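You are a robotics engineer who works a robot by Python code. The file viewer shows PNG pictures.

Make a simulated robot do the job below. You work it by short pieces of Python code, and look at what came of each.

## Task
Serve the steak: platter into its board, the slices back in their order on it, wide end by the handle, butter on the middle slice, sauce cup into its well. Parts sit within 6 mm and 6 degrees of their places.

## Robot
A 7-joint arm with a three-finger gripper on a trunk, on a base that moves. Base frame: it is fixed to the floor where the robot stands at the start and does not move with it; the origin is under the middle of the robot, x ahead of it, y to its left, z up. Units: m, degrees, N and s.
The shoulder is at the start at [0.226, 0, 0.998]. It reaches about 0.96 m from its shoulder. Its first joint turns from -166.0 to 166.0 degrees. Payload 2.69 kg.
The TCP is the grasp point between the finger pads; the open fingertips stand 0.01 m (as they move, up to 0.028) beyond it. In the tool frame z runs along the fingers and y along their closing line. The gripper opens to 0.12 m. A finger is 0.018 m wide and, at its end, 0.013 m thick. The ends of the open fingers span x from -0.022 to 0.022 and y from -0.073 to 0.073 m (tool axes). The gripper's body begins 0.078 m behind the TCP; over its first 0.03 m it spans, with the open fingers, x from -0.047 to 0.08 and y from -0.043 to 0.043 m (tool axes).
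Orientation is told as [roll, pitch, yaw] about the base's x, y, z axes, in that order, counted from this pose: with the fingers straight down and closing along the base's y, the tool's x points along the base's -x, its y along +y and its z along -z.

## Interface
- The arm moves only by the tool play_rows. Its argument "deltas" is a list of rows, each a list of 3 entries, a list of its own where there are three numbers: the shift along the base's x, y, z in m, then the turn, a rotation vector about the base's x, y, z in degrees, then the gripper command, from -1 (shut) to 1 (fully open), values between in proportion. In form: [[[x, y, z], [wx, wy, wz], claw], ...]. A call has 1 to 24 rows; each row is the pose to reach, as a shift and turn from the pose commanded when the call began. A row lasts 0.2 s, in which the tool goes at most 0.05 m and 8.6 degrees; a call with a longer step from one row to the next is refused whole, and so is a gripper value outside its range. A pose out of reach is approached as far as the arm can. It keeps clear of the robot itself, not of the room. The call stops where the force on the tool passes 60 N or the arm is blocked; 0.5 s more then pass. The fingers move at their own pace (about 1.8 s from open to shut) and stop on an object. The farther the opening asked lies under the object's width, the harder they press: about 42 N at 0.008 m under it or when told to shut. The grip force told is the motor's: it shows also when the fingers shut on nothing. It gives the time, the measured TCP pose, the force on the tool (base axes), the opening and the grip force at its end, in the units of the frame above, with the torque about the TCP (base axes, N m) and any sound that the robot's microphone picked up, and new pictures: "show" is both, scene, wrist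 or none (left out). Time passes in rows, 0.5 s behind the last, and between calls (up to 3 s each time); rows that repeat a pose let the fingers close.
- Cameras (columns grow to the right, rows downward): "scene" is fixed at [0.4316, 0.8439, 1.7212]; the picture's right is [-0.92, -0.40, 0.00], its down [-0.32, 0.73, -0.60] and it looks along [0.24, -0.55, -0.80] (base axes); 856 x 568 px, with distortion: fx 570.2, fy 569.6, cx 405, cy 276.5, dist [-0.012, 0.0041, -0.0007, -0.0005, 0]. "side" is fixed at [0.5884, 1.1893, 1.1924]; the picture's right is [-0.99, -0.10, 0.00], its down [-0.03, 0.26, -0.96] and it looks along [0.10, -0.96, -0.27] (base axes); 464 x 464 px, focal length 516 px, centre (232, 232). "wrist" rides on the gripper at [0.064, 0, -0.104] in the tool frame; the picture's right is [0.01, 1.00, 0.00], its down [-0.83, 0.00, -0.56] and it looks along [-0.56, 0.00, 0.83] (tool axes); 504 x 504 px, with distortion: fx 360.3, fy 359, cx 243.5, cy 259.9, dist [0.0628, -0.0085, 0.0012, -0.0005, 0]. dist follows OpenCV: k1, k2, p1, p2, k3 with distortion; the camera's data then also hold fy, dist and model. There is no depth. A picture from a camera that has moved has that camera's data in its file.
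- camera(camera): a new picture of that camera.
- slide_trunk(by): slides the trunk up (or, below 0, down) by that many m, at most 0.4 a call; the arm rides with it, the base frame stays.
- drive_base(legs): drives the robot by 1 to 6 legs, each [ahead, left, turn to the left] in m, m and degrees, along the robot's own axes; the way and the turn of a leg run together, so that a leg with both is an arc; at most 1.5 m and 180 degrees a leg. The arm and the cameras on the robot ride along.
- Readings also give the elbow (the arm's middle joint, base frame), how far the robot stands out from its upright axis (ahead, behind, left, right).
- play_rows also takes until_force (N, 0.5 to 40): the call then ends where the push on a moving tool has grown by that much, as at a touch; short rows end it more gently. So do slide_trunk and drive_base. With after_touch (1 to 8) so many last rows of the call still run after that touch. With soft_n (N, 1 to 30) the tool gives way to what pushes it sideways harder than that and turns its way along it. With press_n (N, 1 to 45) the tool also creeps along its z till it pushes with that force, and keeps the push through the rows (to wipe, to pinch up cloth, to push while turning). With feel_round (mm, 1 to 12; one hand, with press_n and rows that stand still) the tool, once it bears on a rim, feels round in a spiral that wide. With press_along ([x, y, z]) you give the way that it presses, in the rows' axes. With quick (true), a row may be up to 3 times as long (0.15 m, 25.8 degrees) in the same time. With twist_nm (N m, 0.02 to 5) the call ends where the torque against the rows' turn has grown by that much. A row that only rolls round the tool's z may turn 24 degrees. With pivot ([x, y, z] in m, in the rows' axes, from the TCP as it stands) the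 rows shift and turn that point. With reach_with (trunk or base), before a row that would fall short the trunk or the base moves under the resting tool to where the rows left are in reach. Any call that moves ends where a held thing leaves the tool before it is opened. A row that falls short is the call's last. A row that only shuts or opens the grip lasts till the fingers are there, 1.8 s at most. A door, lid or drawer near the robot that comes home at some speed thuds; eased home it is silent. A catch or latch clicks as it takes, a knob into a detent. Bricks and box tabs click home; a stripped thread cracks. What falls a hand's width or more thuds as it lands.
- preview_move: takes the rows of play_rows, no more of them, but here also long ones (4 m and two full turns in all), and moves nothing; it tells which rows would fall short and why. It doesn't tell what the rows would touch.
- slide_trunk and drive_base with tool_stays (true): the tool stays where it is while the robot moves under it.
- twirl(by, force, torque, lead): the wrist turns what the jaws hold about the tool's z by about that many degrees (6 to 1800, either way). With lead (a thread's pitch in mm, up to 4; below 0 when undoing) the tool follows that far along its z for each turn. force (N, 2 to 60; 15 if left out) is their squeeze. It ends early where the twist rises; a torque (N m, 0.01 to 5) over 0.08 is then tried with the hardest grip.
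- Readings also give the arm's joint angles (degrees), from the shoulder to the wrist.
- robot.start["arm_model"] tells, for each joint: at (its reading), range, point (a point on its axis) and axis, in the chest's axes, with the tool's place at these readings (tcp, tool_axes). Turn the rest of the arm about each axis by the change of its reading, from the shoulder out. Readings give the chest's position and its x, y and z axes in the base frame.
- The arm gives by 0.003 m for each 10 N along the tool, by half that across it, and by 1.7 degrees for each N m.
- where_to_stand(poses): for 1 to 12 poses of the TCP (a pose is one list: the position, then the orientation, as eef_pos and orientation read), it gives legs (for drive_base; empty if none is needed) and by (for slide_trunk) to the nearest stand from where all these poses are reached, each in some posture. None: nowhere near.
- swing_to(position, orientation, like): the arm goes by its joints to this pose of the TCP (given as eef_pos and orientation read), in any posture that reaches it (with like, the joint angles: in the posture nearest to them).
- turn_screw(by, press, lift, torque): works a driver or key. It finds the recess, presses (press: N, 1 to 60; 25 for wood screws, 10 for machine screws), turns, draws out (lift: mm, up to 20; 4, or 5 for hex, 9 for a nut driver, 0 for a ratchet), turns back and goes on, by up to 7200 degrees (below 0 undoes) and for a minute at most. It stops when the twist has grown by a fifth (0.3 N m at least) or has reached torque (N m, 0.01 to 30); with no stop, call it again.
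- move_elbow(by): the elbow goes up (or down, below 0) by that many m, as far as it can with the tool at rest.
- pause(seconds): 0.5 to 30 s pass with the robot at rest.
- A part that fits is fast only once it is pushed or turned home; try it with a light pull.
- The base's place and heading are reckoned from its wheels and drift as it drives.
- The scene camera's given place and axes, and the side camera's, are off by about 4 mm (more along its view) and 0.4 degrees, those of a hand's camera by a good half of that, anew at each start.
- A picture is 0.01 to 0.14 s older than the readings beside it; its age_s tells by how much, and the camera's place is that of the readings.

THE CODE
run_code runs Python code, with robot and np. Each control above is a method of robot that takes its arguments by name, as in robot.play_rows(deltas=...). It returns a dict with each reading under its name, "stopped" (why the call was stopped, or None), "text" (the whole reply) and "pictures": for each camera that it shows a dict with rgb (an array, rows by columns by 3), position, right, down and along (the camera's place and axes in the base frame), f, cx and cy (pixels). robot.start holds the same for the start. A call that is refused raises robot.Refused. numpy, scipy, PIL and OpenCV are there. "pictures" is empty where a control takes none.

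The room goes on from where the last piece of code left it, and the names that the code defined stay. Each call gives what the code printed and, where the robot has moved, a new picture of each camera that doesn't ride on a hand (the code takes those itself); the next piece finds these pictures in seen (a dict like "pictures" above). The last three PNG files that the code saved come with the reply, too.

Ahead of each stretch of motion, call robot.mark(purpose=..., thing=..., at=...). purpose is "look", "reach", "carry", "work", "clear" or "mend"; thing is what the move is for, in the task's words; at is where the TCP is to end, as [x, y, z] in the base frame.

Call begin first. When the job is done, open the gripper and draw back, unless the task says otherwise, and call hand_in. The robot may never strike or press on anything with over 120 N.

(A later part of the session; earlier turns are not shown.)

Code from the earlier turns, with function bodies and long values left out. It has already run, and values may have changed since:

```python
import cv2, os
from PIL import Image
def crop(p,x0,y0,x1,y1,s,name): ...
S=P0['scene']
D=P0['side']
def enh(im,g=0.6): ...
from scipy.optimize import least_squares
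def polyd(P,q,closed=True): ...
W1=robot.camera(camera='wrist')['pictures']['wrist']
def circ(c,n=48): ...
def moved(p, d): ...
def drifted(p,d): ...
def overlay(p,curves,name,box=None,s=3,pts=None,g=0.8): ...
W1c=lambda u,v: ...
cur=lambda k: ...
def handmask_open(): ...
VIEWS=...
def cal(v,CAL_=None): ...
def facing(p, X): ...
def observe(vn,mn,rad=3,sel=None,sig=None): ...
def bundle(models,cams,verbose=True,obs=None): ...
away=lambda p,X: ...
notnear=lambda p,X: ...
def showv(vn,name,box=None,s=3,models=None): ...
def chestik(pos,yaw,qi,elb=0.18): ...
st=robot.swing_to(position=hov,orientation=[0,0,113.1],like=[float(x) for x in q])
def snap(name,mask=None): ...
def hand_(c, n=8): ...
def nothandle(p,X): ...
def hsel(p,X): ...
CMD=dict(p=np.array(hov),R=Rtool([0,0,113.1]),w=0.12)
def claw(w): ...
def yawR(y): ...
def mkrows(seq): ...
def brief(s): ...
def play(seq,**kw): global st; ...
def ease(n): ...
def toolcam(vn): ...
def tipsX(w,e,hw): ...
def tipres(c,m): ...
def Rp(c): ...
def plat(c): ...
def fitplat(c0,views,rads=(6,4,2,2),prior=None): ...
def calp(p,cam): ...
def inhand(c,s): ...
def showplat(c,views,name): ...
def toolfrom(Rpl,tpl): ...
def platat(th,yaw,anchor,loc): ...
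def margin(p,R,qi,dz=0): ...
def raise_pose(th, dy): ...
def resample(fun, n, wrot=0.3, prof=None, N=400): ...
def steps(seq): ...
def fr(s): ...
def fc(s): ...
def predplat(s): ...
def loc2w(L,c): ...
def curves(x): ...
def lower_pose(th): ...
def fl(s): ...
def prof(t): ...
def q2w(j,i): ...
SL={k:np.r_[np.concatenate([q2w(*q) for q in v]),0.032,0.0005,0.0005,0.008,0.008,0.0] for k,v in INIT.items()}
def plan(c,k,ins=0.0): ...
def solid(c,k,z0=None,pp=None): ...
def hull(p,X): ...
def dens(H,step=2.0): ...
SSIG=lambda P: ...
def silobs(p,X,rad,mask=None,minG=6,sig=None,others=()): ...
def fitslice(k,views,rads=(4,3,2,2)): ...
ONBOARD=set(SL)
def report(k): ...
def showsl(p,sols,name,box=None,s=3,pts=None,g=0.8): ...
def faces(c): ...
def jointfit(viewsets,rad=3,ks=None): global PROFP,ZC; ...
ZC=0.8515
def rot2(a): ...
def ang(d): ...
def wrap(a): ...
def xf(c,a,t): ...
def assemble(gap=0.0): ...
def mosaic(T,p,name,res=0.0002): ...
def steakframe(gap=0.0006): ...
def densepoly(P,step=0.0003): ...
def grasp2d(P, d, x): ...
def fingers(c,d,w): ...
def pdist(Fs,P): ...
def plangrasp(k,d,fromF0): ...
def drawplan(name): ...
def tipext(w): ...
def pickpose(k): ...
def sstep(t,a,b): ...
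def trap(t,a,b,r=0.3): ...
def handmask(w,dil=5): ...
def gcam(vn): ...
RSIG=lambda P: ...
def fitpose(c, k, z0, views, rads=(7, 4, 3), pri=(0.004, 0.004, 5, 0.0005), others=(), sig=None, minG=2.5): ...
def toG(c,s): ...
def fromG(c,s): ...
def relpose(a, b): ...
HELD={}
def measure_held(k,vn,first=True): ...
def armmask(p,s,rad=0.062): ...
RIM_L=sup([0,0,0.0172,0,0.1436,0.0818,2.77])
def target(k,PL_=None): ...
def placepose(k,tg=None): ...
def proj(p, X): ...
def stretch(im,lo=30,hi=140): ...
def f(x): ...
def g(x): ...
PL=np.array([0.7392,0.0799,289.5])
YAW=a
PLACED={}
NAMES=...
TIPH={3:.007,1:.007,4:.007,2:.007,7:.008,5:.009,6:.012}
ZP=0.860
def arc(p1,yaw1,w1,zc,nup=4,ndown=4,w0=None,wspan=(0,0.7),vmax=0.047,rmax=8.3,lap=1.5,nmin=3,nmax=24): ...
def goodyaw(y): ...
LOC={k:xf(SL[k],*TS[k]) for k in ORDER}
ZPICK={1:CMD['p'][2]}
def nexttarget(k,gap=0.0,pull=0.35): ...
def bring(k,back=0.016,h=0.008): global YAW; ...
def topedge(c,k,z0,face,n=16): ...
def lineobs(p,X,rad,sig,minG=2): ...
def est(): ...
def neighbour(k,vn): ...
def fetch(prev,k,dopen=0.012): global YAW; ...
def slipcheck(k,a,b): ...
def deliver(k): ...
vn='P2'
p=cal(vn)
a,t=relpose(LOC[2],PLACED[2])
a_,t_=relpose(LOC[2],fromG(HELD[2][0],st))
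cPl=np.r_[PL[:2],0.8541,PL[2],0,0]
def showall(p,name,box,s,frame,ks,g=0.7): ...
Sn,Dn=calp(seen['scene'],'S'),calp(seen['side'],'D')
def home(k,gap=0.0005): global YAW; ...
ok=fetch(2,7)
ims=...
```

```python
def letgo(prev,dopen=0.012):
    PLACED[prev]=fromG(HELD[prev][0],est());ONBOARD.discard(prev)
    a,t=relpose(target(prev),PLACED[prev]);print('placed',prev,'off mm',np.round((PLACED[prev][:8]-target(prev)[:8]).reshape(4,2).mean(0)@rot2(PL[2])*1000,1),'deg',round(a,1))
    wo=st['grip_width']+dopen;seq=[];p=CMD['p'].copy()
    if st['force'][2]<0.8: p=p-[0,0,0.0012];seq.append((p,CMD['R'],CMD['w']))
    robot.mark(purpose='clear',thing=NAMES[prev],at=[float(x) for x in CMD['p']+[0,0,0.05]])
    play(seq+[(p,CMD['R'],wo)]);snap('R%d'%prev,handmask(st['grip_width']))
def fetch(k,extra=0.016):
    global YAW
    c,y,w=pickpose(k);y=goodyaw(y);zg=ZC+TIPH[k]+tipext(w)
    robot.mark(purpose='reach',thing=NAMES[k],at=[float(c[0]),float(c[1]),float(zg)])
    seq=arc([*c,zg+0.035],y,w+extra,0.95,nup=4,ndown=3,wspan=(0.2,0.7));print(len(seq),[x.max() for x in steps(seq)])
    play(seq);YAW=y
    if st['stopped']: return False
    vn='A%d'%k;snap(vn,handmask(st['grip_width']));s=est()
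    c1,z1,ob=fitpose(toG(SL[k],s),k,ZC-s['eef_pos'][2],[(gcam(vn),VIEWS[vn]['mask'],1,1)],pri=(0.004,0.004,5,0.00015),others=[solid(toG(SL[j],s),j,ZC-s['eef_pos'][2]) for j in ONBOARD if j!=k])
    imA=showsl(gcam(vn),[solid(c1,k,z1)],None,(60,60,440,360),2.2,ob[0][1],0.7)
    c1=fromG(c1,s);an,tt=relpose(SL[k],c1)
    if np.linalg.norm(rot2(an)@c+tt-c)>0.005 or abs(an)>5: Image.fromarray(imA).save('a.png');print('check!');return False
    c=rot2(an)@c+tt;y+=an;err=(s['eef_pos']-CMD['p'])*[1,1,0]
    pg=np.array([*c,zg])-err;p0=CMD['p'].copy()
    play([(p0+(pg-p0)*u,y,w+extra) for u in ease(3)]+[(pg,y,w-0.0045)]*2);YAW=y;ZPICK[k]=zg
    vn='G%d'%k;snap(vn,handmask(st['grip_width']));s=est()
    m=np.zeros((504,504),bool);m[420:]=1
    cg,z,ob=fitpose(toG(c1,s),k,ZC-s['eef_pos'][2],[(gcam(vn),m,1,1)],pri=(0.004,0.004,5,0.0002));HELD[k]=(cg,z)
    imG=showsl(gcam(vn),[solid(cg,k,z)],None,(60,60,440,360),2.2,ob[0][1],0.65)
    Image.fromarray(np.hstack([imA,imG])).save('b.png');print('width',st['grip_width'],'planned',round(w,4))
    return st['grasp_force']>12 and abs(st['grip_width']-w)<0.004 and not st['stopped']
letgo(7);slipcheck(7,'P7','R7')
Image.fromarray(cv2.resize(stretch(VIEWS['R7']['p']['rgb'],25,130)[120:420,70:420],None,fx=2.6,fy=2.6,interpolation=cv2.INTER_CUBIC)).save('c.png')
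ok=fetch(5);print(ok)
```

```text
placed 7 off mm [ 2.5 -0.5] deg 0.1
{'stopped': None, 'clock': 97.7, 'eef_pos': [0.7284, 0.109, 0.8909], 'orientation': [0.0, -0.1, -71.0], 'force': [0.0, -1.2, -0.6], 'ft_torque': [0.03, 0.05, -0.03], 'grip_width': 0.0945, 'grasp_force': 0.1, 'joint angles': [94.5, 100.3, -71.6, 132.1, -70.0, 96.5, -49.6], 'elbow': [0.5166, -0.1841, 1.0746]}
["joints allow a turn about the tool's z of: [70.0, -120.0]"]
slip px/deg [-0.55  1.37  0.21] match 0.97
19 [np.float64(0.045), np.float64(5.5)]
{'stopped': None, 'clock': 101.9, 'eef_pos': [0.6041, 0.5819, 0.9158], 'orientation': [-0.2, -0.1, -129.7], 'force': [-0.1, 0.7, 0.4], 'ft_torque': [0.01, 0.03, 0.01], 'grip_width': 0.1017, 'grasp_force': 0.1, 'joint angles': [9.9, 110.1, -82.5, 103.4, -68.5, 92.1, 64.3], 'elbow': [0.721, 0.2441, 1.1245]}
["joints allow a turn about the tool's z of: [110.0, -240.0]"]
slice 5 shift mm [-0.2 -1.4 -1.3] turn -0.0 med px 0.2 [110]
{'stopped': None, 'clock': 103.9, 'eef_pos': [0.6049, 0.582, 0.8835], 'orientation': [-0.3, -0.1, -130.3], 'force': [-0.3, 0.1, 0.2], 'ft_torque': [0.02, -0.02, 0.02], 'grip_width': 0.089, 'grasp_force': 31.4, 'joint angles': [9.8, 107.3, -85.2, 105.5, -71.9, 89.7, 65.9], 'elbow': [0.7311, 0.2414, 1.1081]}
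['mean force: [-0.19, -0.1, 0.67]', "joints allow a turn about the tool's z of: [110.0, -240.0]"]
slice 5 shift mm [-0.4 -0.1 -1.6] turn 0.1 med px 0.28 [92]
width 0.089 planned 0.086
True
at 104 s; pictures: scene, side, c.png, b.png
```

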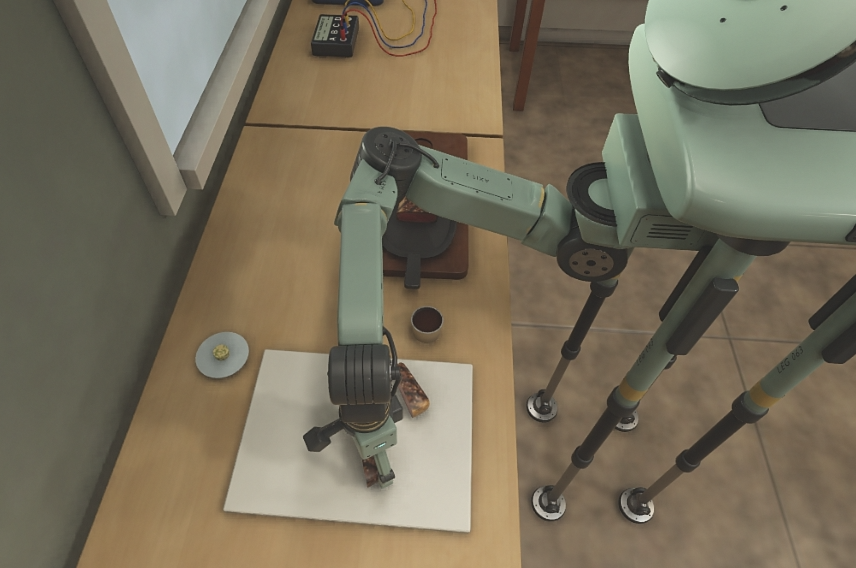

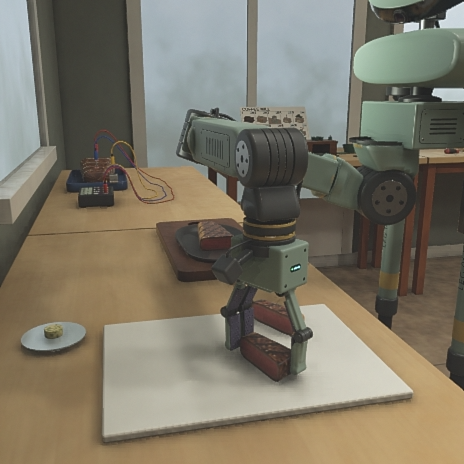

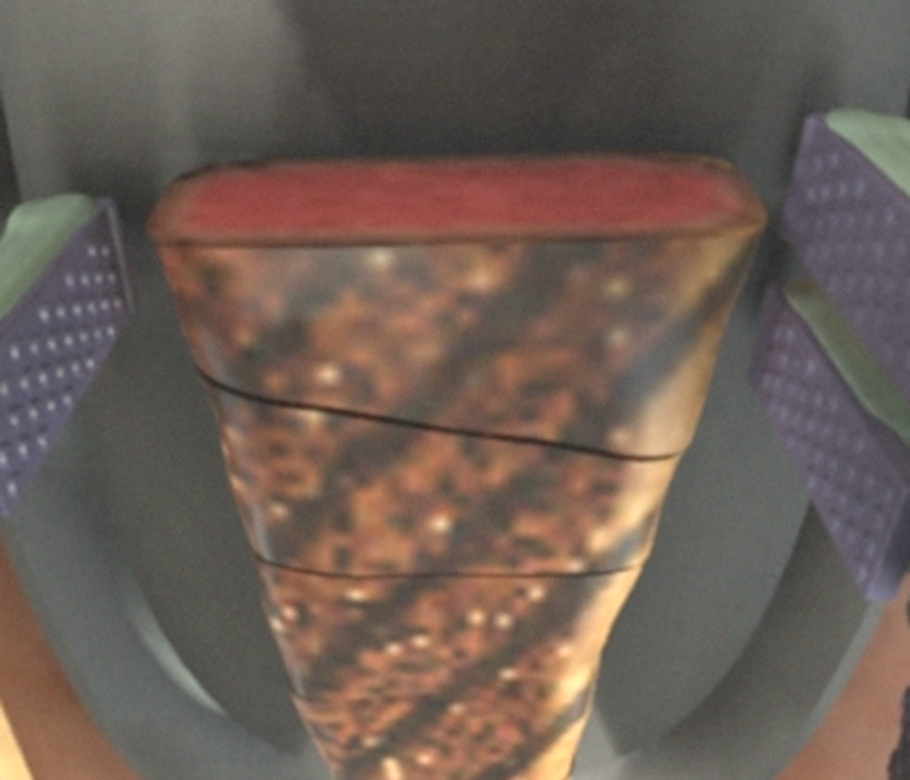

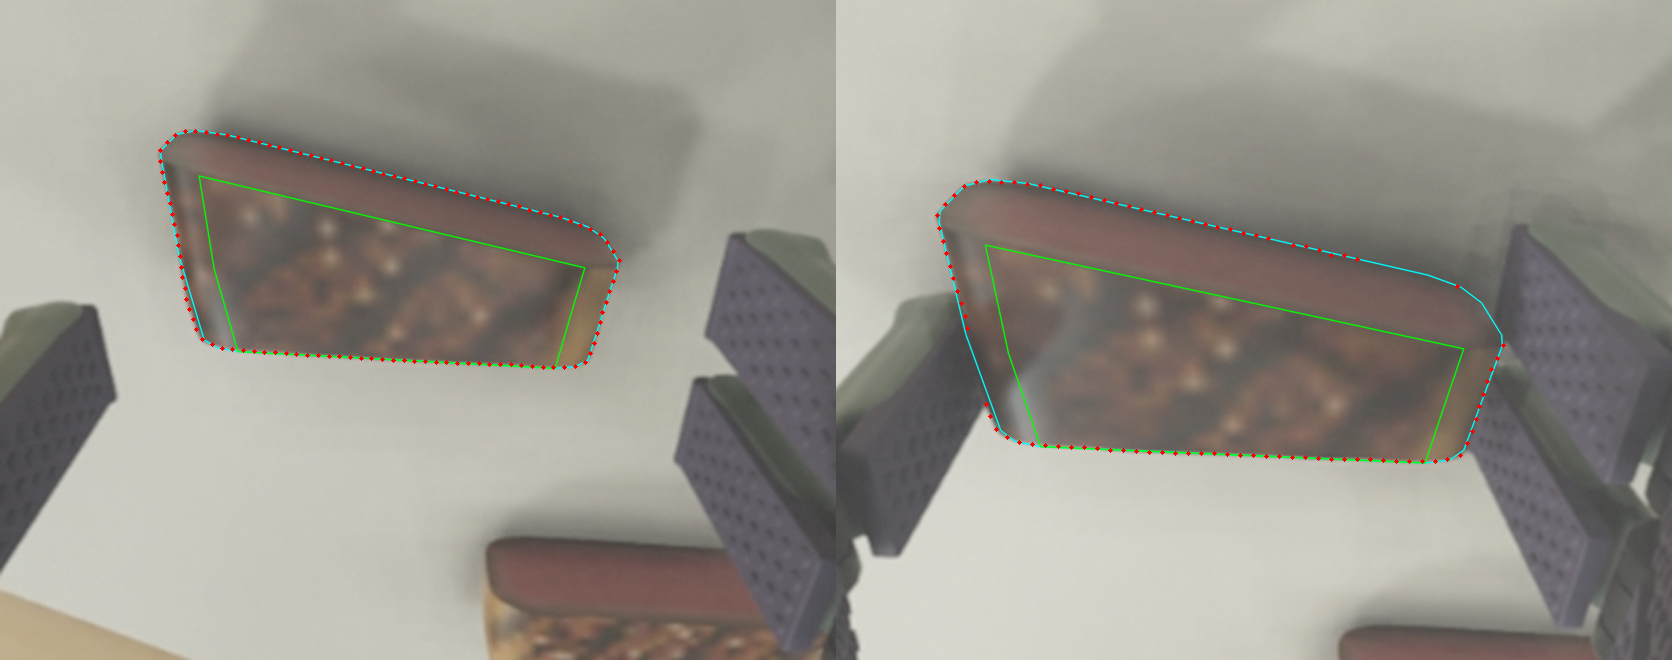

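```python
home.__defaults__=(0.0,)
print(deliver(5))
```

```text
19 [np.float64(0.045), np.float64(6.3)]
{'stopped': None, 'clock': 108.2, 'eef_pos': [0.718, 0.1471, 0.8995], 'orientation': [0.1, 0.0, -66.6], 'force': [0.0, -0.5, -1.2], 'ft_torque': [-0.02, -0.01, 0.02], 'grip_width': 0.089, 'grasp_force': 30.8, 'joint angles': [90.2, 102.8, -69.8, 133.6, -66.8, 95.1, -47.5], 'elbow': [0.5456, -0.1656, 1.0892]}
["joints allow a turn about the tool's z of: [50.0, -130.0]"]
slip px/deg [-0.07 -0.35 -0.09] match 0.6
neighbour 7 shift mm [ 0.4 -1.2] turn 0.2 med 0.36 19 16
slide [16.7586 -1.684 ] turn 0.09803435233033042
{'stopped': None, 'clock': 109.4, 'eef_pos': [0.7208, 0.1305, 0.8919], 'orientation': [0.0, -0.1, -66.6], 'force': [-0.4, 0.2, 3.3], 'ft_torque': [-0.06, 0.09, 0.01], 'grip_width': 0.089, 'grasp_force': 30.7, 'joint angles': [92.6, 101.5, -70.6, 133.4, -68.4, 95.7, -50.3], 'elbow': [0.5307, -0.1737, 1.0785]}
["joints allow a turn about the tool's z of: [60.0, -120.0]"]
True
at 109 s; pictures: scene, side, a.png
```

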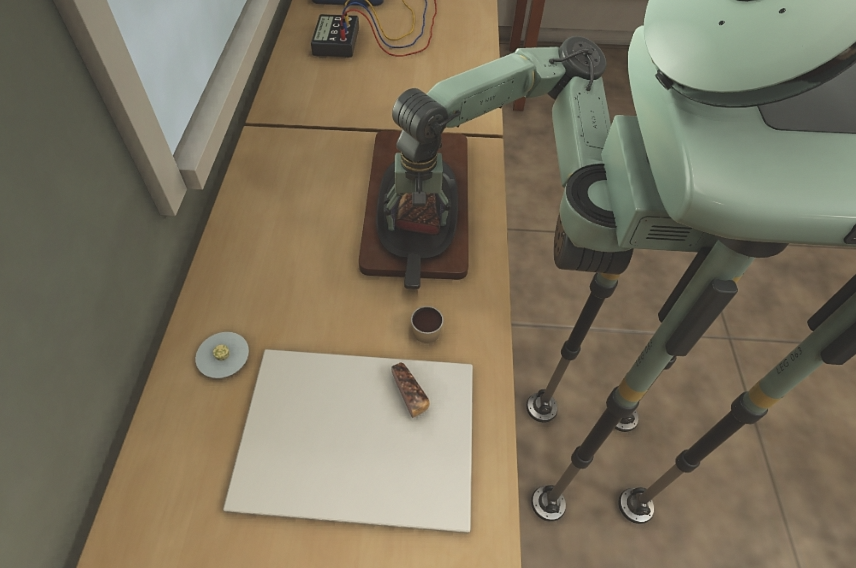

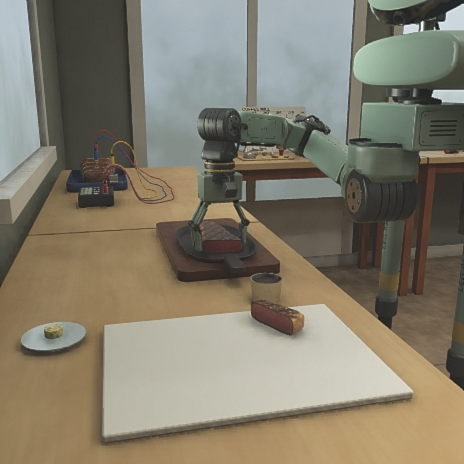

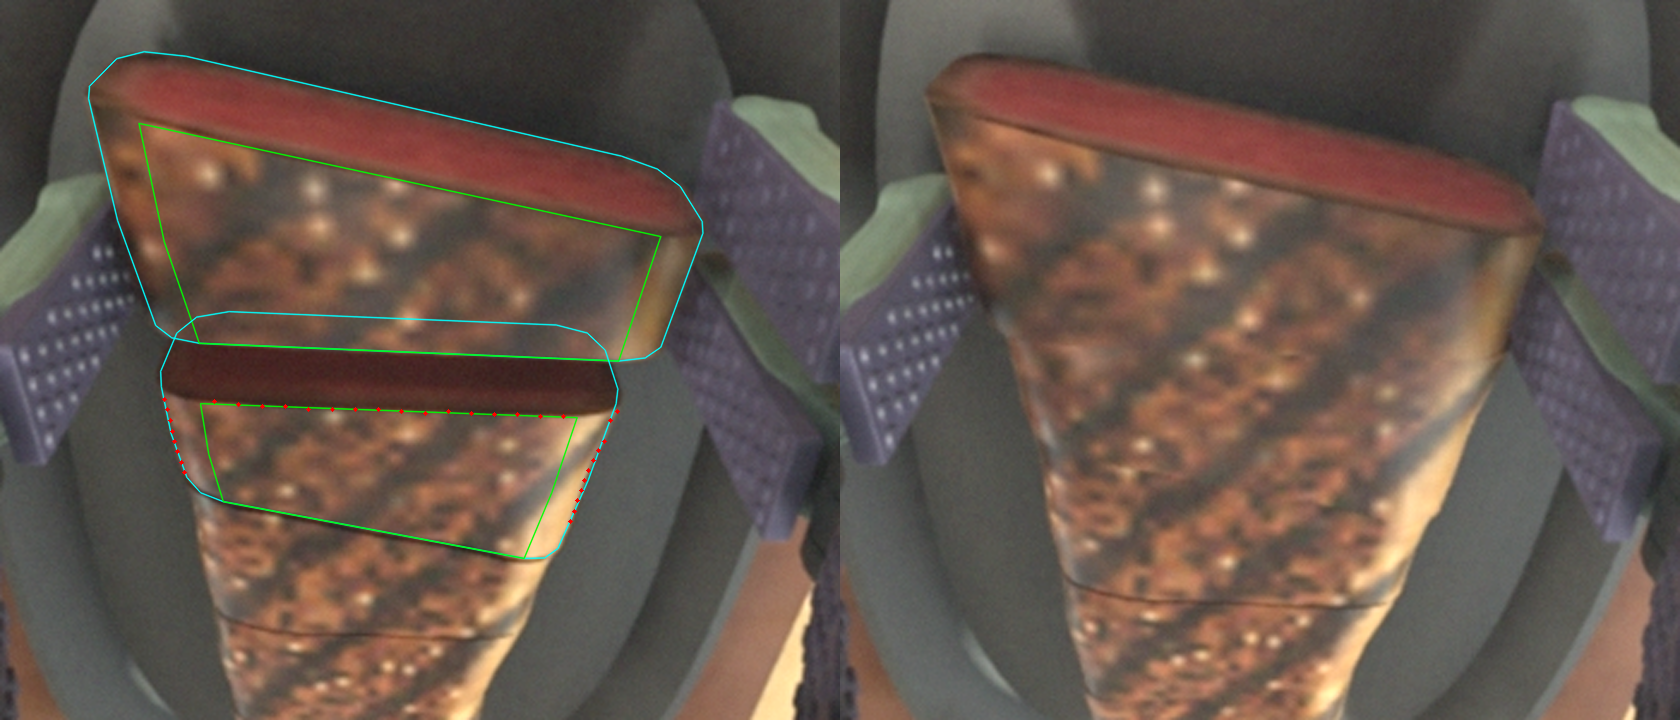

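```python
TIPH[6]=0.0135;plangrasp(6,0,0.0097)
letgo(5,0.011);slipcheck(5,'P5','R5')
Image.fromarray(cv2.resize(stretch(VIEWS['R5']['p']['rgb'],25,130)[120:420,70:420],None,fx=2.6,fy=2.6,interpolation=cv2.INTER_CUBIC)).save('c.png')
ok=fetch(6);print(ok)
```

```text
6 d 0 w 89.1 two at 4.2 one at 8.9 line 3 fat n -1 lean n -7 com 4.7 clear 1.9 corners x [-10.  25.  11.  -9.]
placed 5 off mm [ 2.9 -1.8] deg 0.1
{'stopped': None, 'clock': 110.4, 'eef_pos': [0.7209, 0.1304, 0.892], 'orientation': [0.1, 0.0, -66.6], 'force': [-0.2, 0.3, 0.3], 'ft_torque': [0.03, 0.01, -0.01], 'grip_width': 0.0996, 'grasp_force': 0.1, 'joint angles': [92.7, 101.5, -70.6, 133.5, -68.4, 95.6, -50.4], 'elbow': [0.5283, -0.174, 1.0792]}
['mean force: [0.23, 0.33, -0.05]', "joints allow a turn about the tool's z of: [60.0, -120.0]"]
slip px/deg [ 0.27 -0.36 -0.12] match 0.99
24 [np.float64(0.024), np.float64(8.1)]
{'stopped': None, 'clock': 115.6, 'eef_pos': [0.591, 0.4589, 0.9215], 'orientation': [-0.1, 0.2, 54.7], 'force': [-0.2, 0.2, -0.1], 'ft_torque': [0.02, 0.01, 0.01], 'grip_width': 0.1047, 'grasp_force': 0.0, 'joint angles': [26.6, 103.0, -69.9, 124.6, -67.4, 98.7, -113.6], 'elbow': [0.7489, 0.1405, 1.0902]}
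["joints allow a turn about the tool's z of: [290.0, -60.0]"]
slice 6 shift mm [ 0.1  1.8 -0.4] turn -0.3 med px 0.43 [110]
{'stopped': None, 'clock': 117.7, 'eef_pos': [0.5919, 0.4595, 0.8861], 'orientation': [0.4, 0.1, 54.7], 'force': [0.4, 1.1, 3.2], 'ft_torque': [0.04, 0.02, 0.0], 'grip_width': 0.091, 'grasp_force': 24.9, 'joint angles': [27.1, 100.5, -73.9, 127.2, -71.8, 95.9, -113.0], 'elbow': [0.7524, 0.1368, 1.0743]}
['mean force: [0.52, -0.47, 2.43]', "joints allow a turn about the tool's z of: [290.0, -60.0]"]
slice 6 shift mm [ 0.6 -1.  -0.9] turn -0.0 med px 0.57 [91]
width 0.091 planned 0.0891
True
at 118 s; pictures: scene, side, c.png, b.png
```

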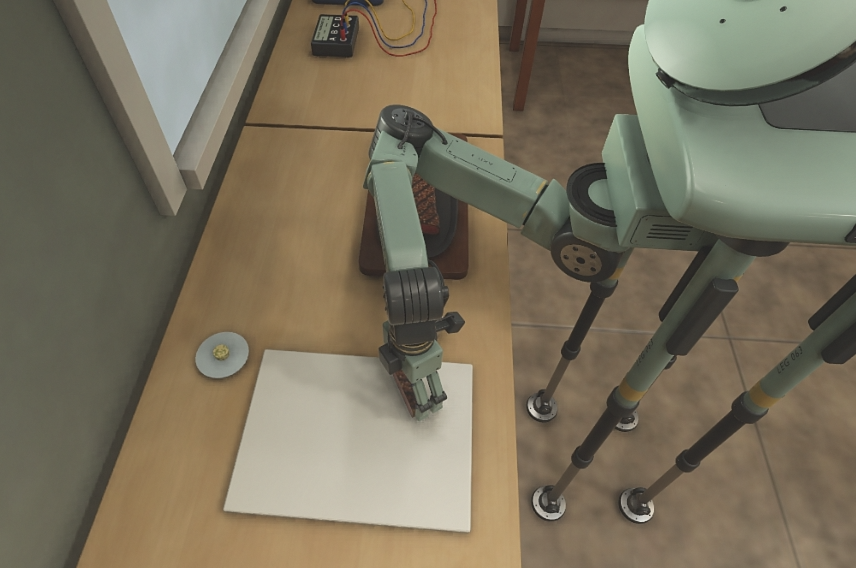

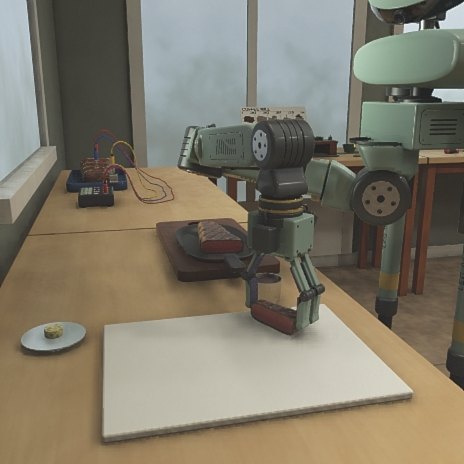

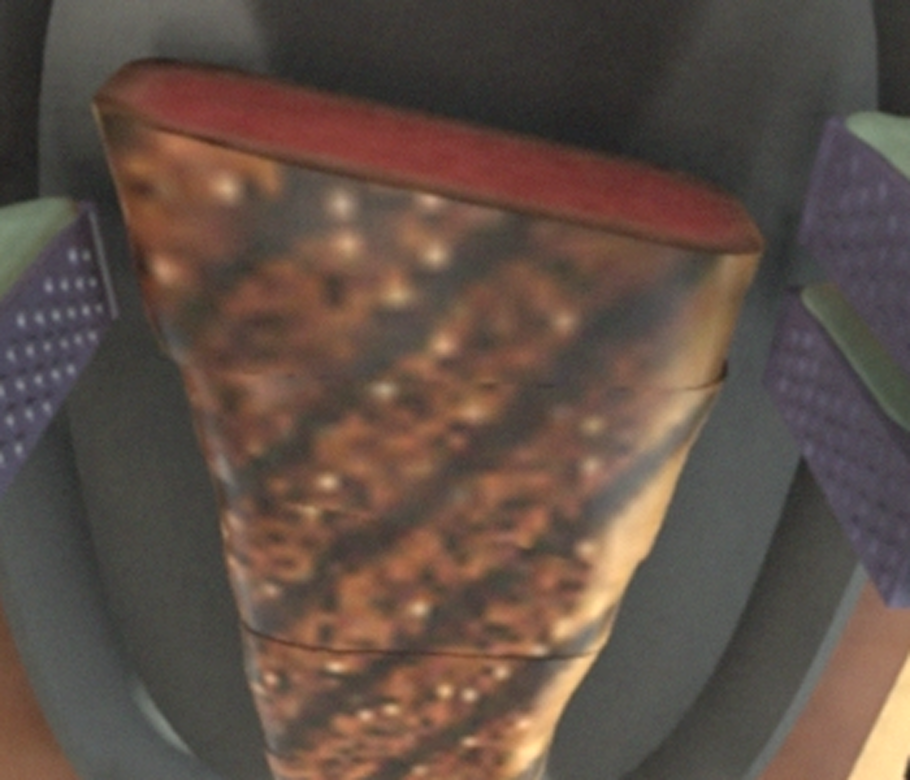

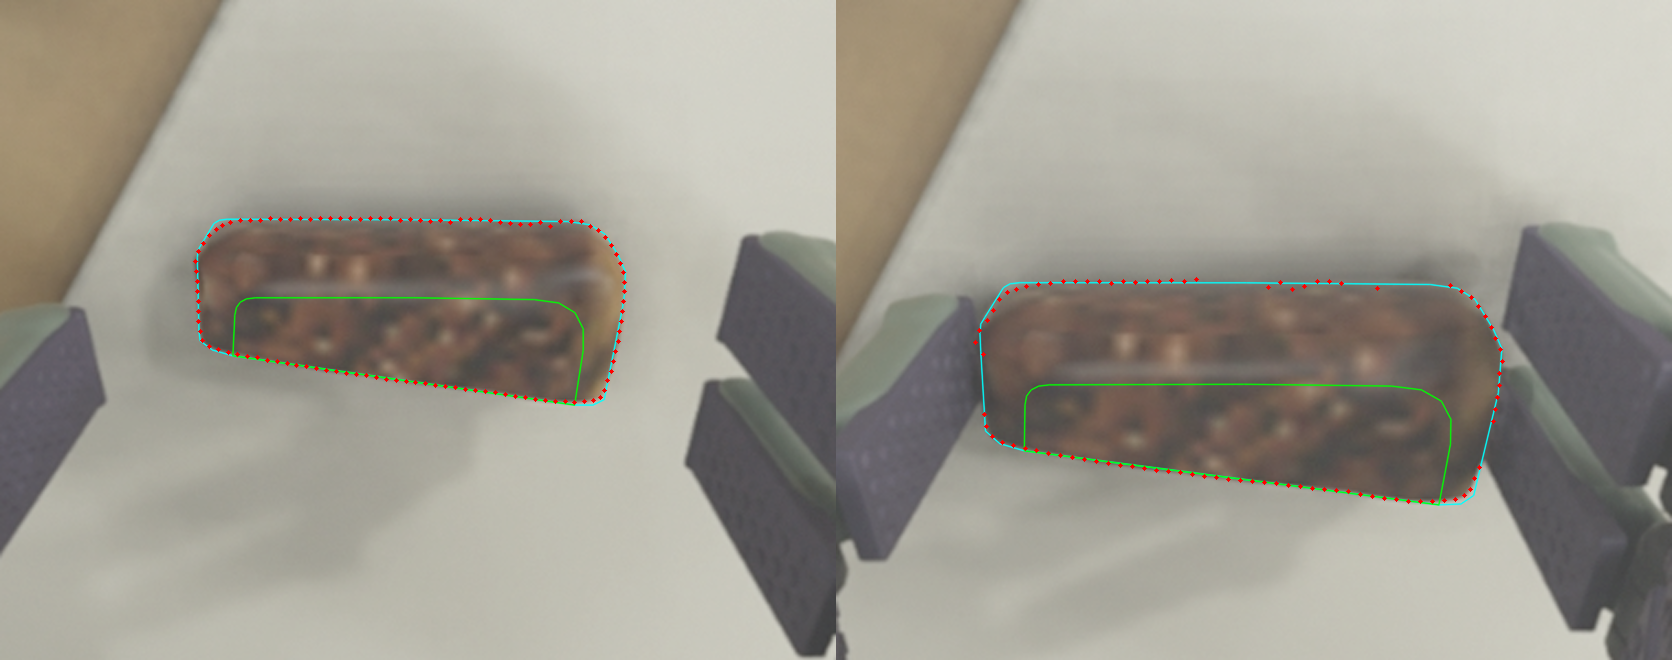

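```python
ZPICK[6]+=0.0006;home.__defaults__=(0.0008,);bring.__defaults__=(0.014,0.008)
print(deliver(6))
```

```text
24 [np.float64(0.02), np.float64(8.2)]
{'stopped': None, 'clock': 122.8, 'eef_pos': [0.7024, 0.1747, 0.9055], 'orientation': [-0.1, 0.0, -70.5], 'force': [-0.1, 0.7, -0.4], 'ft_torque': [-0.04, 0.01, 0.03], 'grip_width': 0.091, 'grasp_force': 25.1, 'joint angles': [87.7, 106.5, -69.0, 135.6, -63.5, 92.2, -39.0], 'elbow': [0.5515, -0.1525, 1.1123]}
["joints allow a turn about the tool's z of: [30.0, -140.0]"]
slip px/deg [ 0.16 -0.41 -0.06] match 0.69
neighbour 5 shift mm [-2.   0.5] turn -0.4 med 0.47 12 16
slide [10.9306  1.3218] turn -0.2427215715190414
{'stopped': None, 'clock': 124.1, 'eef_pos': [0.7071, 0.1665, 0.8948], 'orientation': [0.0, 0.0, -70.5], 'force': [-0.2, -0.2, -0.8], 'ft_torque': [-0.01, -0.01, 0.04], 'grip_width': 0.091, 'grasp_force': 24.3, 'joint angles': [88.6, 105.5, -70.6, 135.5, -65.3, 92.1, -40.5], 'elbow': [0.5503, -0.1586, 1.1027]}
["joints allow a turn about the tool's z of: [30.0, -140.0]"]
True
at 124 s; pictures: scene, side, a.png
```

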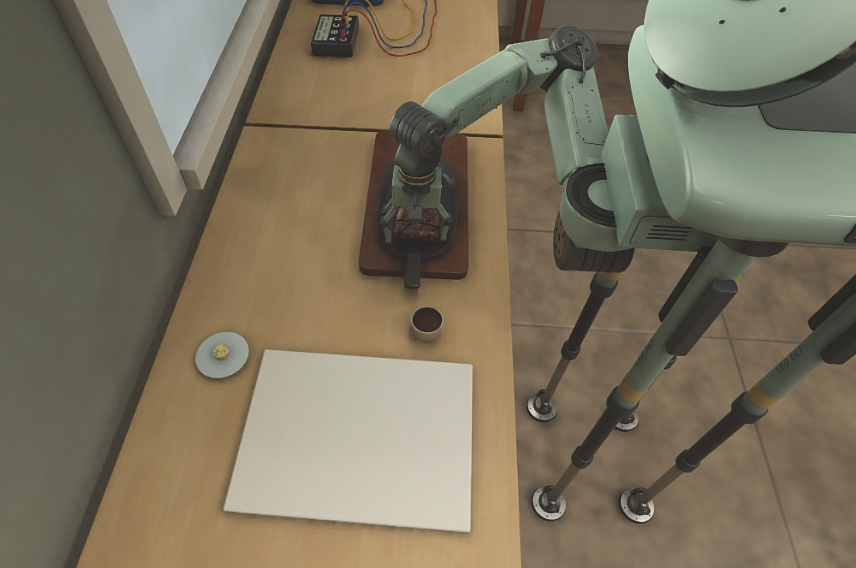

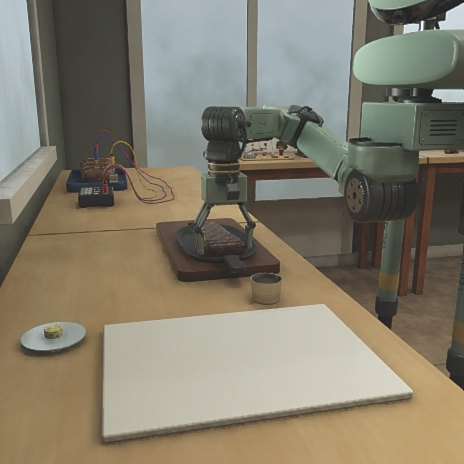

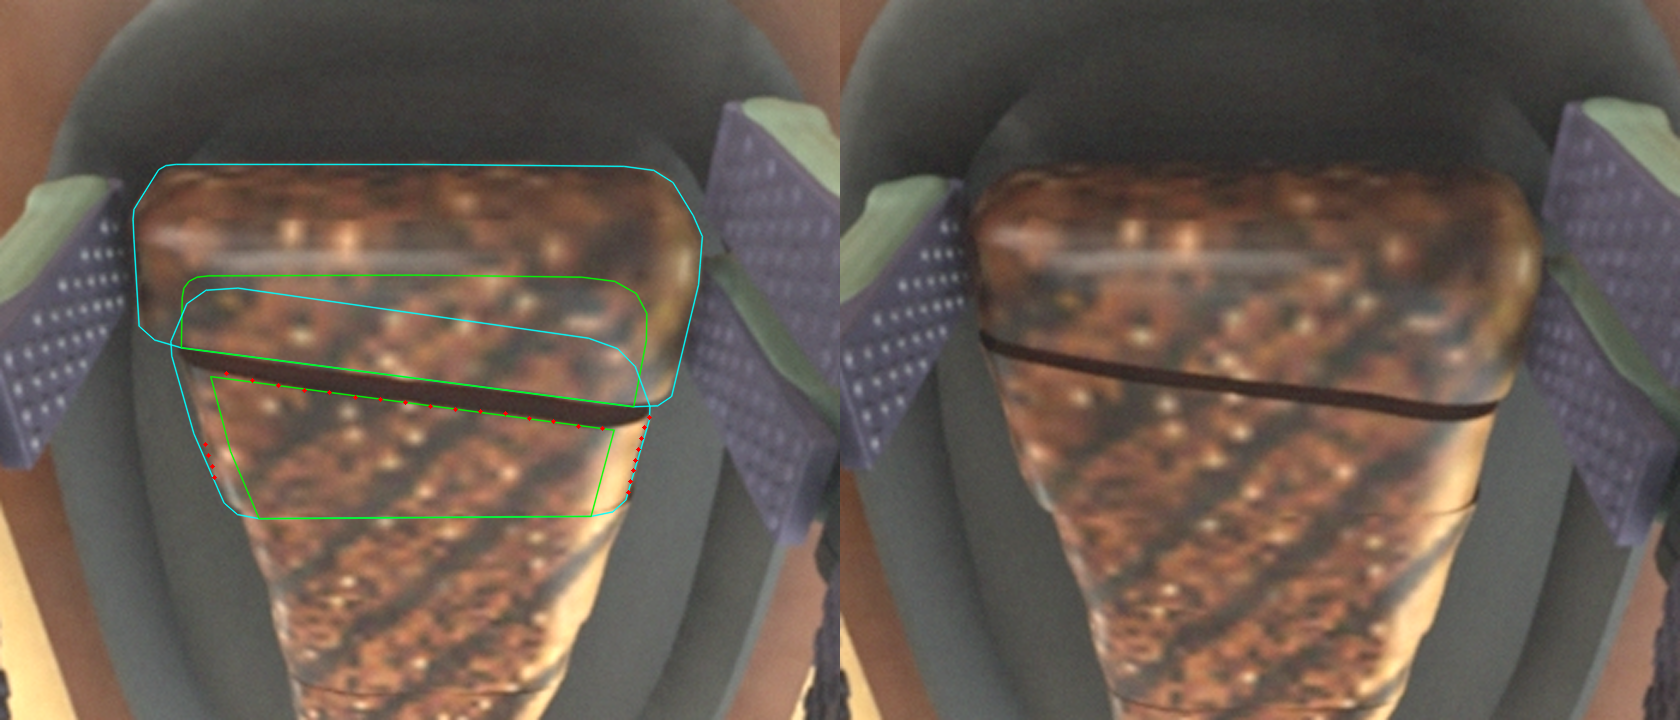

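```python
p0=CMD['p'].copy();d=np.r_[rot2(PL[2])[:,0]*0.0029,0]
play([(p0+d*0.7,YAW,CMD['w']),(p0+d+[0,0,-0.0003],YAW,CMD['w']),(p0+d+[0,0,-0.0013],YAW,CMD['w'])])
snap('P6b',handmask(st['grip_width']))
Image.fromarray(cv2.resize(stretch(VIEWS['P6b']['p']['rgb'],25,130)[120:420,70:420],None,fx=3,fy=3,interpolation=cv2.INTER_CUBIC)).save('a.png')
l=cv2.resize(enh(S['rgb'],0.9)[325:385,190:255],None,fx=10,fy=10,interpolation=cv2.INTER_CUBIC)
r_=cv2.resize(enh(D['rgb'],0.9)[305:365,15:95],None,fx=10,fy=10,interpolation=cv2.INTER_CUBIC)
Image.fromarray(np.hstack([l,r_])).save('b.png')
crop(enh(W1['rgb'],0.8),150,355,225,415,10,'c.png')
```

```text
{'stopped': None, 'clock': 124.9, 'eef_pos': [0.7087, 0.1631, 0.8953], 'orientation': [0.3, 0.1, -70.7], 'force': [-1.0, 2.4, 5.4], 'ft_torque': [0.07, -0.14, 0.01], 'grip_width': 0.091, 'grasp_force': 24.8, 'joint angles': [89.2, 105.2, -70.6, 135.4, -65.7, 92.0, -40.9], 'elbow': [0.5481, -0.1603, 1.1023]}
["joints allow a turn about the tool's z of: [30.0, -140.0]"]
at 125 s; pictures: scene, side, a.png, b.png, c.png
```

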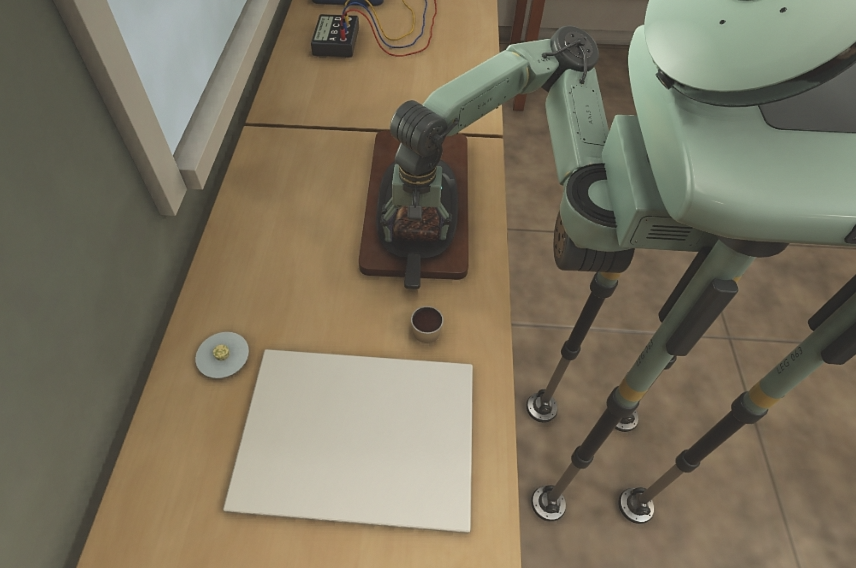

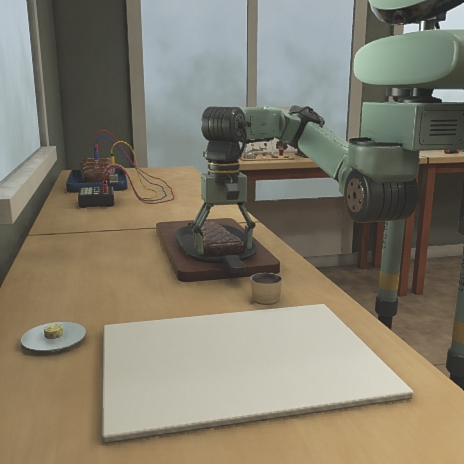

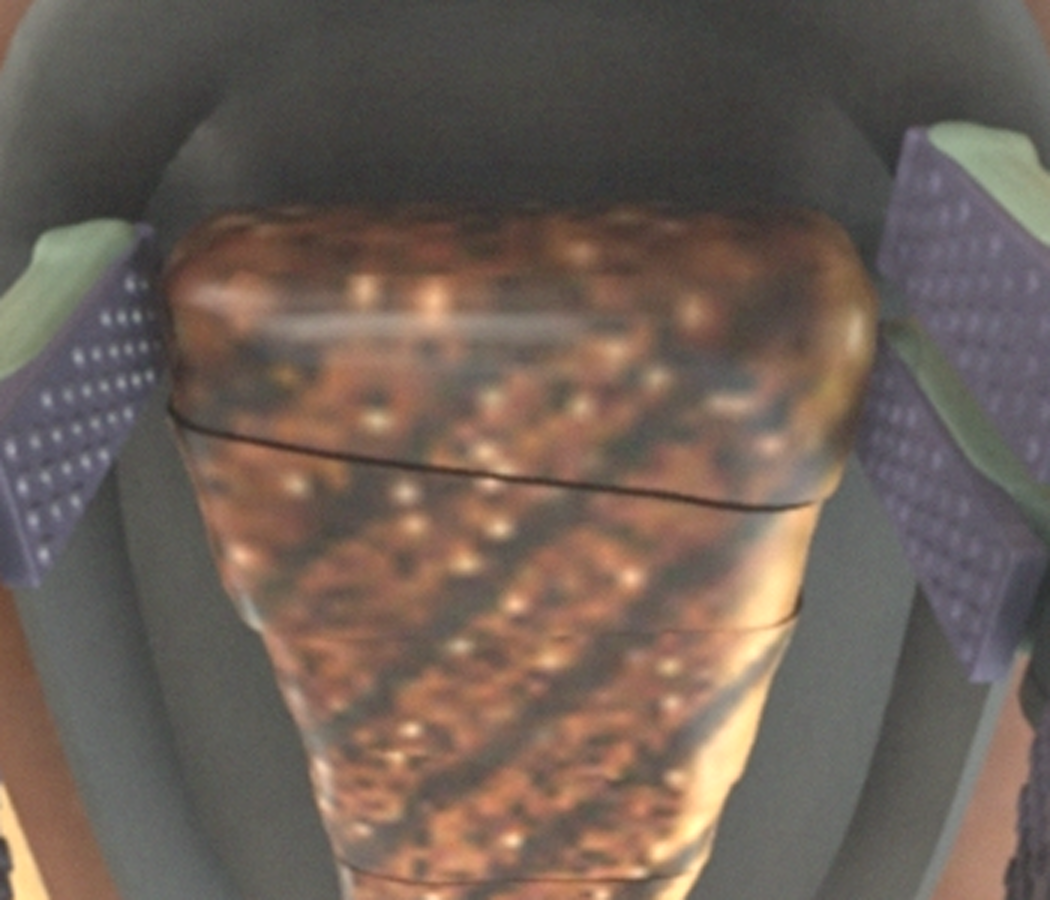

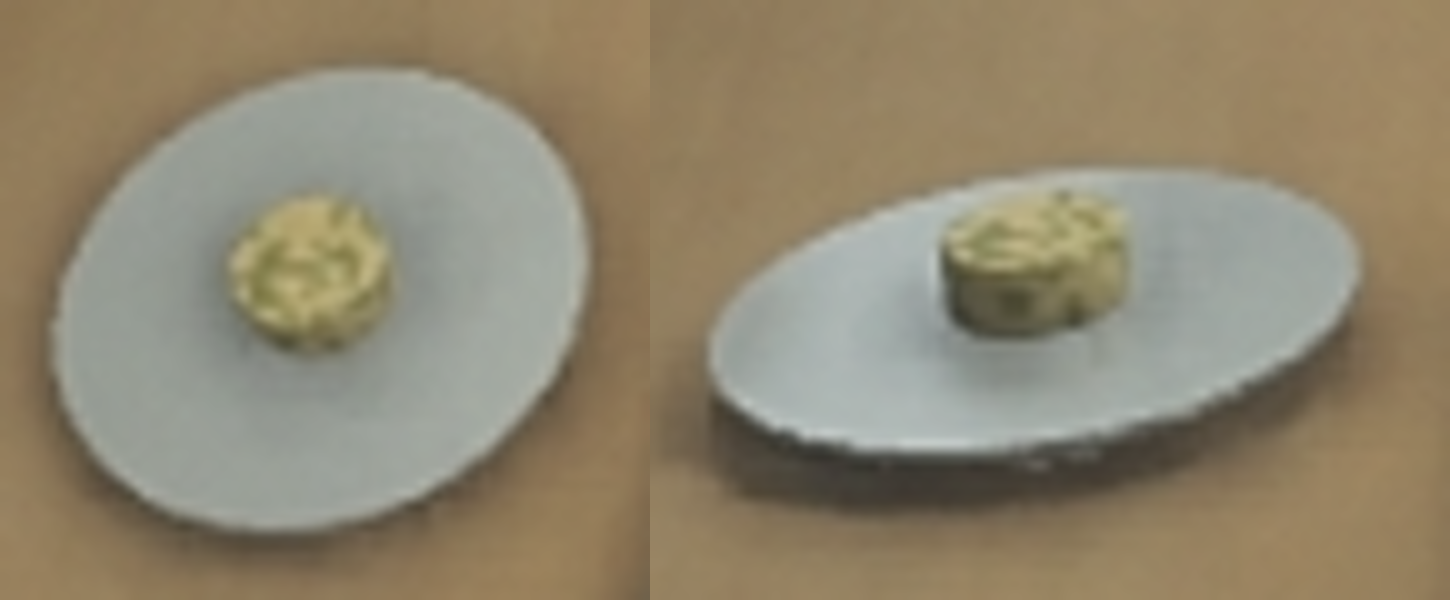

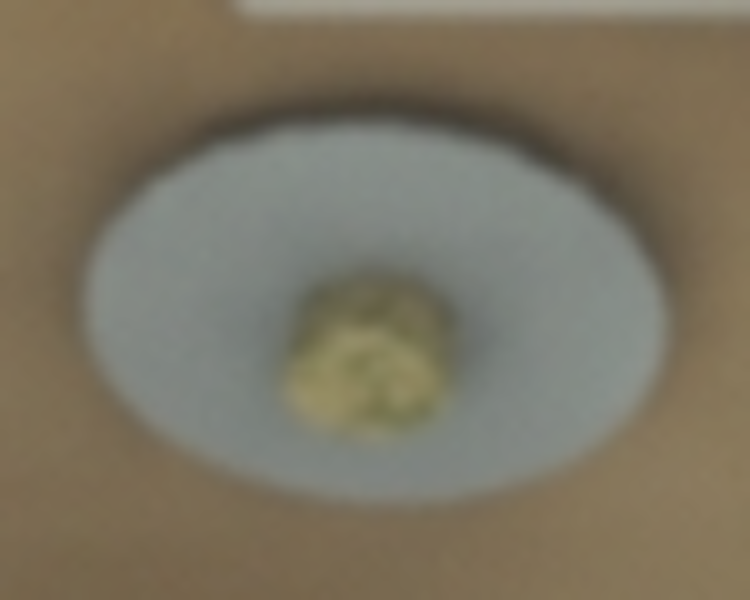

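```python
def cyl(c,n=32):
    x,y,z0,z1,r0,r1=c;return np.vstack([circ([x,y,z0,r0],n),circ([x,y,z1,r1],n)])
BSIG=lambda P:P[...,2]-P[...,0]
def fitcyl(c0,views,free,rads=(3,2,2),same=True,sig=BSIG,pri=0.01):
    c=np.array(c0,float);c00=c.copy()
    def mk(x):
        d=c.copy();d[free]=x
        if same:d[5]=d[4]
        return d
    for rad in rads:
        ob=[(p,silobs(p,cyl(c),rad*sc,m,minG=3,sig=sig),wt) for p,m,sc,wt in views]
        r=least_squares(lambda x:np.concatenate([polyd(hull(p,cyl(mk(x))),e)*wt for p,e,wt in ob if len(e)]+[(x-c00[free])/pri]),c[free],x_scale=0.001,loss='cauchy',f_scale=0.5);c=mk(r.x)
    print('cyl',c,'med',round(np.median(np.abs(r.fun)),2),[len(o[1]) for o in ob]);return c,ob
BUT,ob=fitcyl([0.9174,0.5248,0.847,0.86,0.0128,0.0128],[(cal('S'),None,1,1),(cal('D'),None,1,1),(cal('W1'),None,1,1)],[0,1,2,3,4])
letgo(6,0.010);slipcheck(6,'P6b','R6')
zb=BUT[2]+0.003+tipext(0.026)
robot.mark(purpose='reach',thing='butter',at=[float(BUT[0]),float(BUT[1]),float(zb)])
seq=arc([*BUT[:2],zb+0.032],289,0.046,0.95,nup=4,ndown=3,wspan=(0.25,0.9));print(len(seq),[x.max() for x in steps(seq)])
play(seq);YAW=289
snap('AB',handmask(st['grip_width']))
overlay(cal('AB'),[cyl(BUT)[:32],cyl(BUT)[32:],cur('dish')],'a.png',(60,60,440,420),3);
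```

```text
cyl [0.9175 0.5247 0.8494 0.8595 0.0122 0.0122] med 0.18 [24, 26, 26]
placed 6 off mm [ 2.5 -0.3] deg -0.2
{'stopped': None, 'clock': 125.9, 'eef_pos': [0.7087, 0.1631, 0.8953], 'orientation': [0.3, 0.1, -70.7], 'force': [-0.8, -0.1, 0.0], 'ft_torque': [0.01, 0.0, -0.01], 'grip_width': 0.1014, 'grasp_force': 0.2, 'joint angles': [89.3, 105.2, -70.5, 135.5, -65.7, 92.0, -40.8], 'elbow': [0.5461, -0.1604, 1.105]}
['mean force: [-0.06, -0.19, 0.07]', "joints allow a turn about the tool's z of: [40.0, -140.0]"]
slip px/deg [0.09 0.11 0.05] match 0.99
17 [np.float64(0.045), np.float64(0.0)]
{'stopped': None, 'clock': 129.9, 'eef_pos': [0.9176, 0.5236, 0.9123], 'orientation': [-0.1, 0.1, -70.8], 'force': [-0.2, 0.2, 0.2], 'ft_torque': [0.01, -0.03, 0.0], 'grip_width': 0.0461, 'grasp_force': 0.1, 'joint angles': [15.2, 107.0, -92.5, 61.2, -73.7, 95.9, -43.6], 'elbow': [0.7395, 0.2111, 1.1001]}
["joints allow a turn about the tool's z of: [220.0, -130.0]"]
at 130 s; pictures: scene, side, a.png
```

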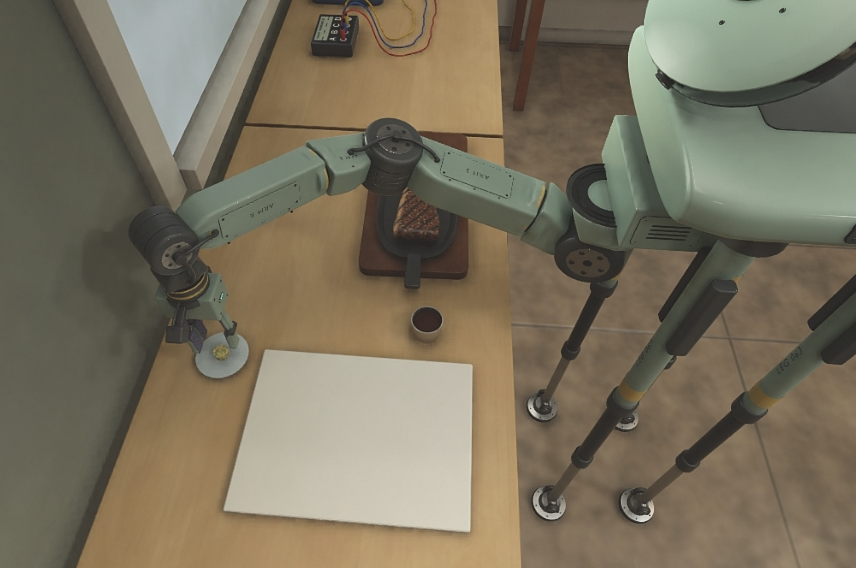

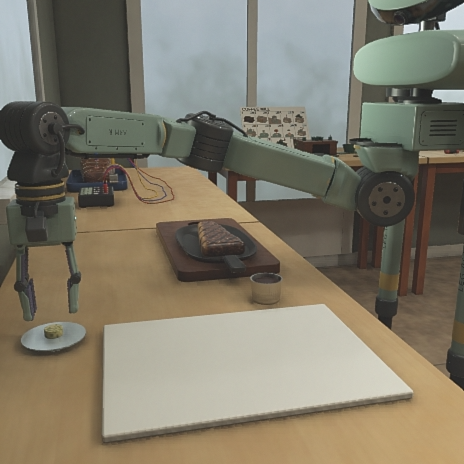

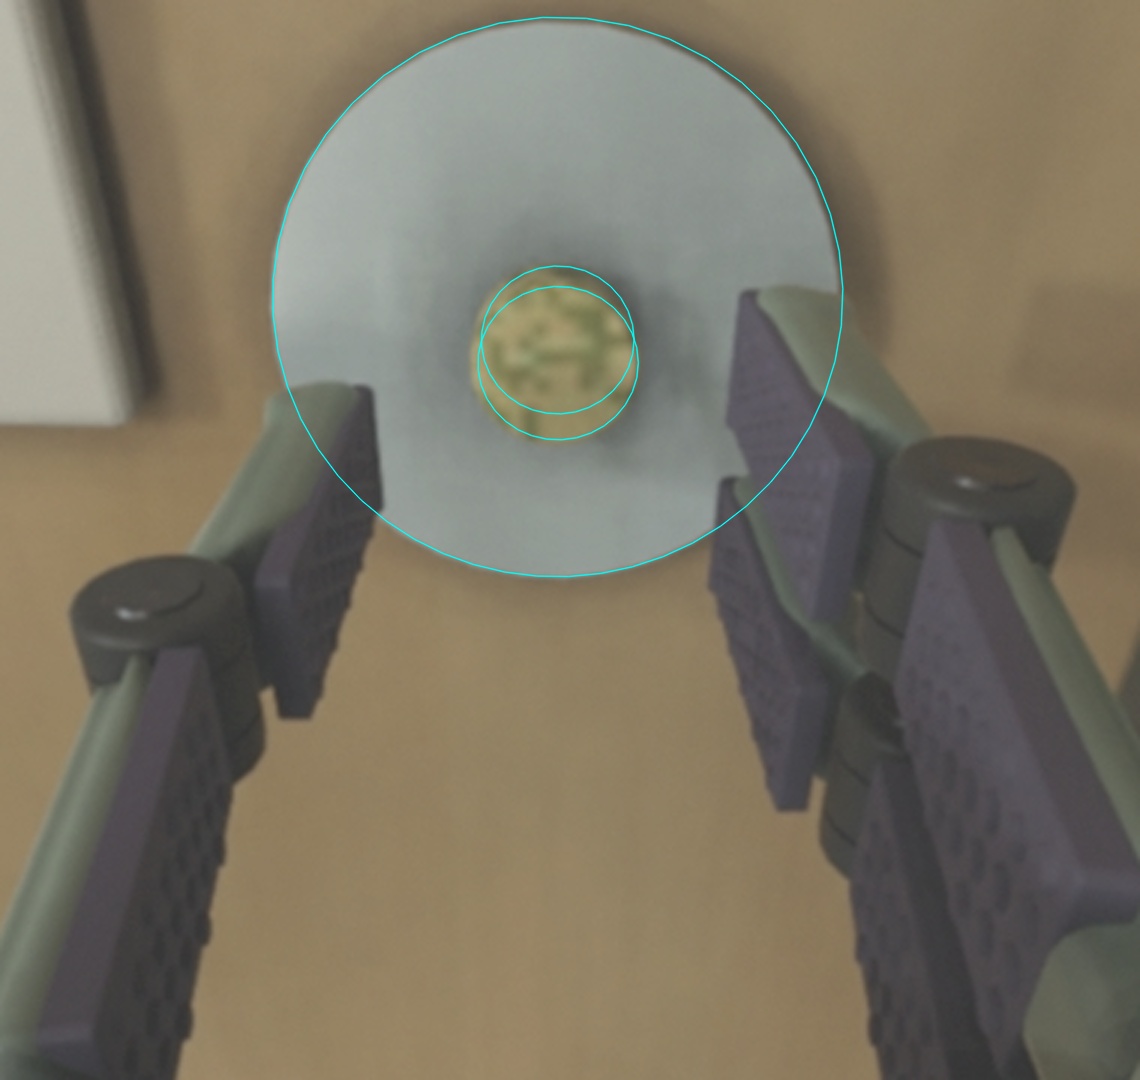

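```python
s=est();e=np.array(s['eef_pos']);g0=rot2(-s['orientation'][2])@(BUT[:2]-e[:2])
bg,ob=fitcyl([*g0,BUT[2]-e[2],BUT[3]-e[2],BUT[4],BUT[4]],[(gcam('AB'),VIEWS['AB']['mask'],2,1)],[0,1,4])
c=CMD['p'][:2]+rot2(YAW)@bg[:2];zb=0.8494+0.0028+tipext(0.025);print(c,zb,bg[:2])
pg=np.array([*c,zb]);p0=CMD['p'].copy();wb=2*bg[4]-0.0006
play([(p0+(pg-p0)*u,YAW,w) for u,w in zip(ease(4),(.044,.042,.04,.038))]+[(pg,YAW,wb-0.0022)]*2)
snap('GB',handmask(st['grip_width'],1))
crop(enh(VIEWS['GB']['p']['rgb'],0.7),130,120,370,340,4,'a.png')
```

```text
cyl [-0.0022  0.0004 -0.0626 -0.0525  0.0127  0.0127] med 0.2 [83]
[0.9172 0.5269] 0.8794398019798386 [-0.0022  0.0004]
{'stopped': None, 'clock': 132.0, 'eef_pos': [0.9167, 0.5242, 0.8804], 'orientation': [0.0, 0.1, -70.8], 'force': [0.5, 0.0, 0.0], 'ft_torque': [-0.02, -0.04, -0.02], 'grip_width': 0.0254, 'grasp_force': 7.2, 'joint angles': [16.0, 104.7, -93.6, 63.8, -75.0, 93.1, -42.2], 'elbow': [0.7448, 0.2079, 1.0864]}
['mean force: [-0.03, -0.31, 0.35]', "joints allow a turn about the tool's z of: [220.0, -130.0]"]
at 132 s; pictures: scene, side, a.png
```

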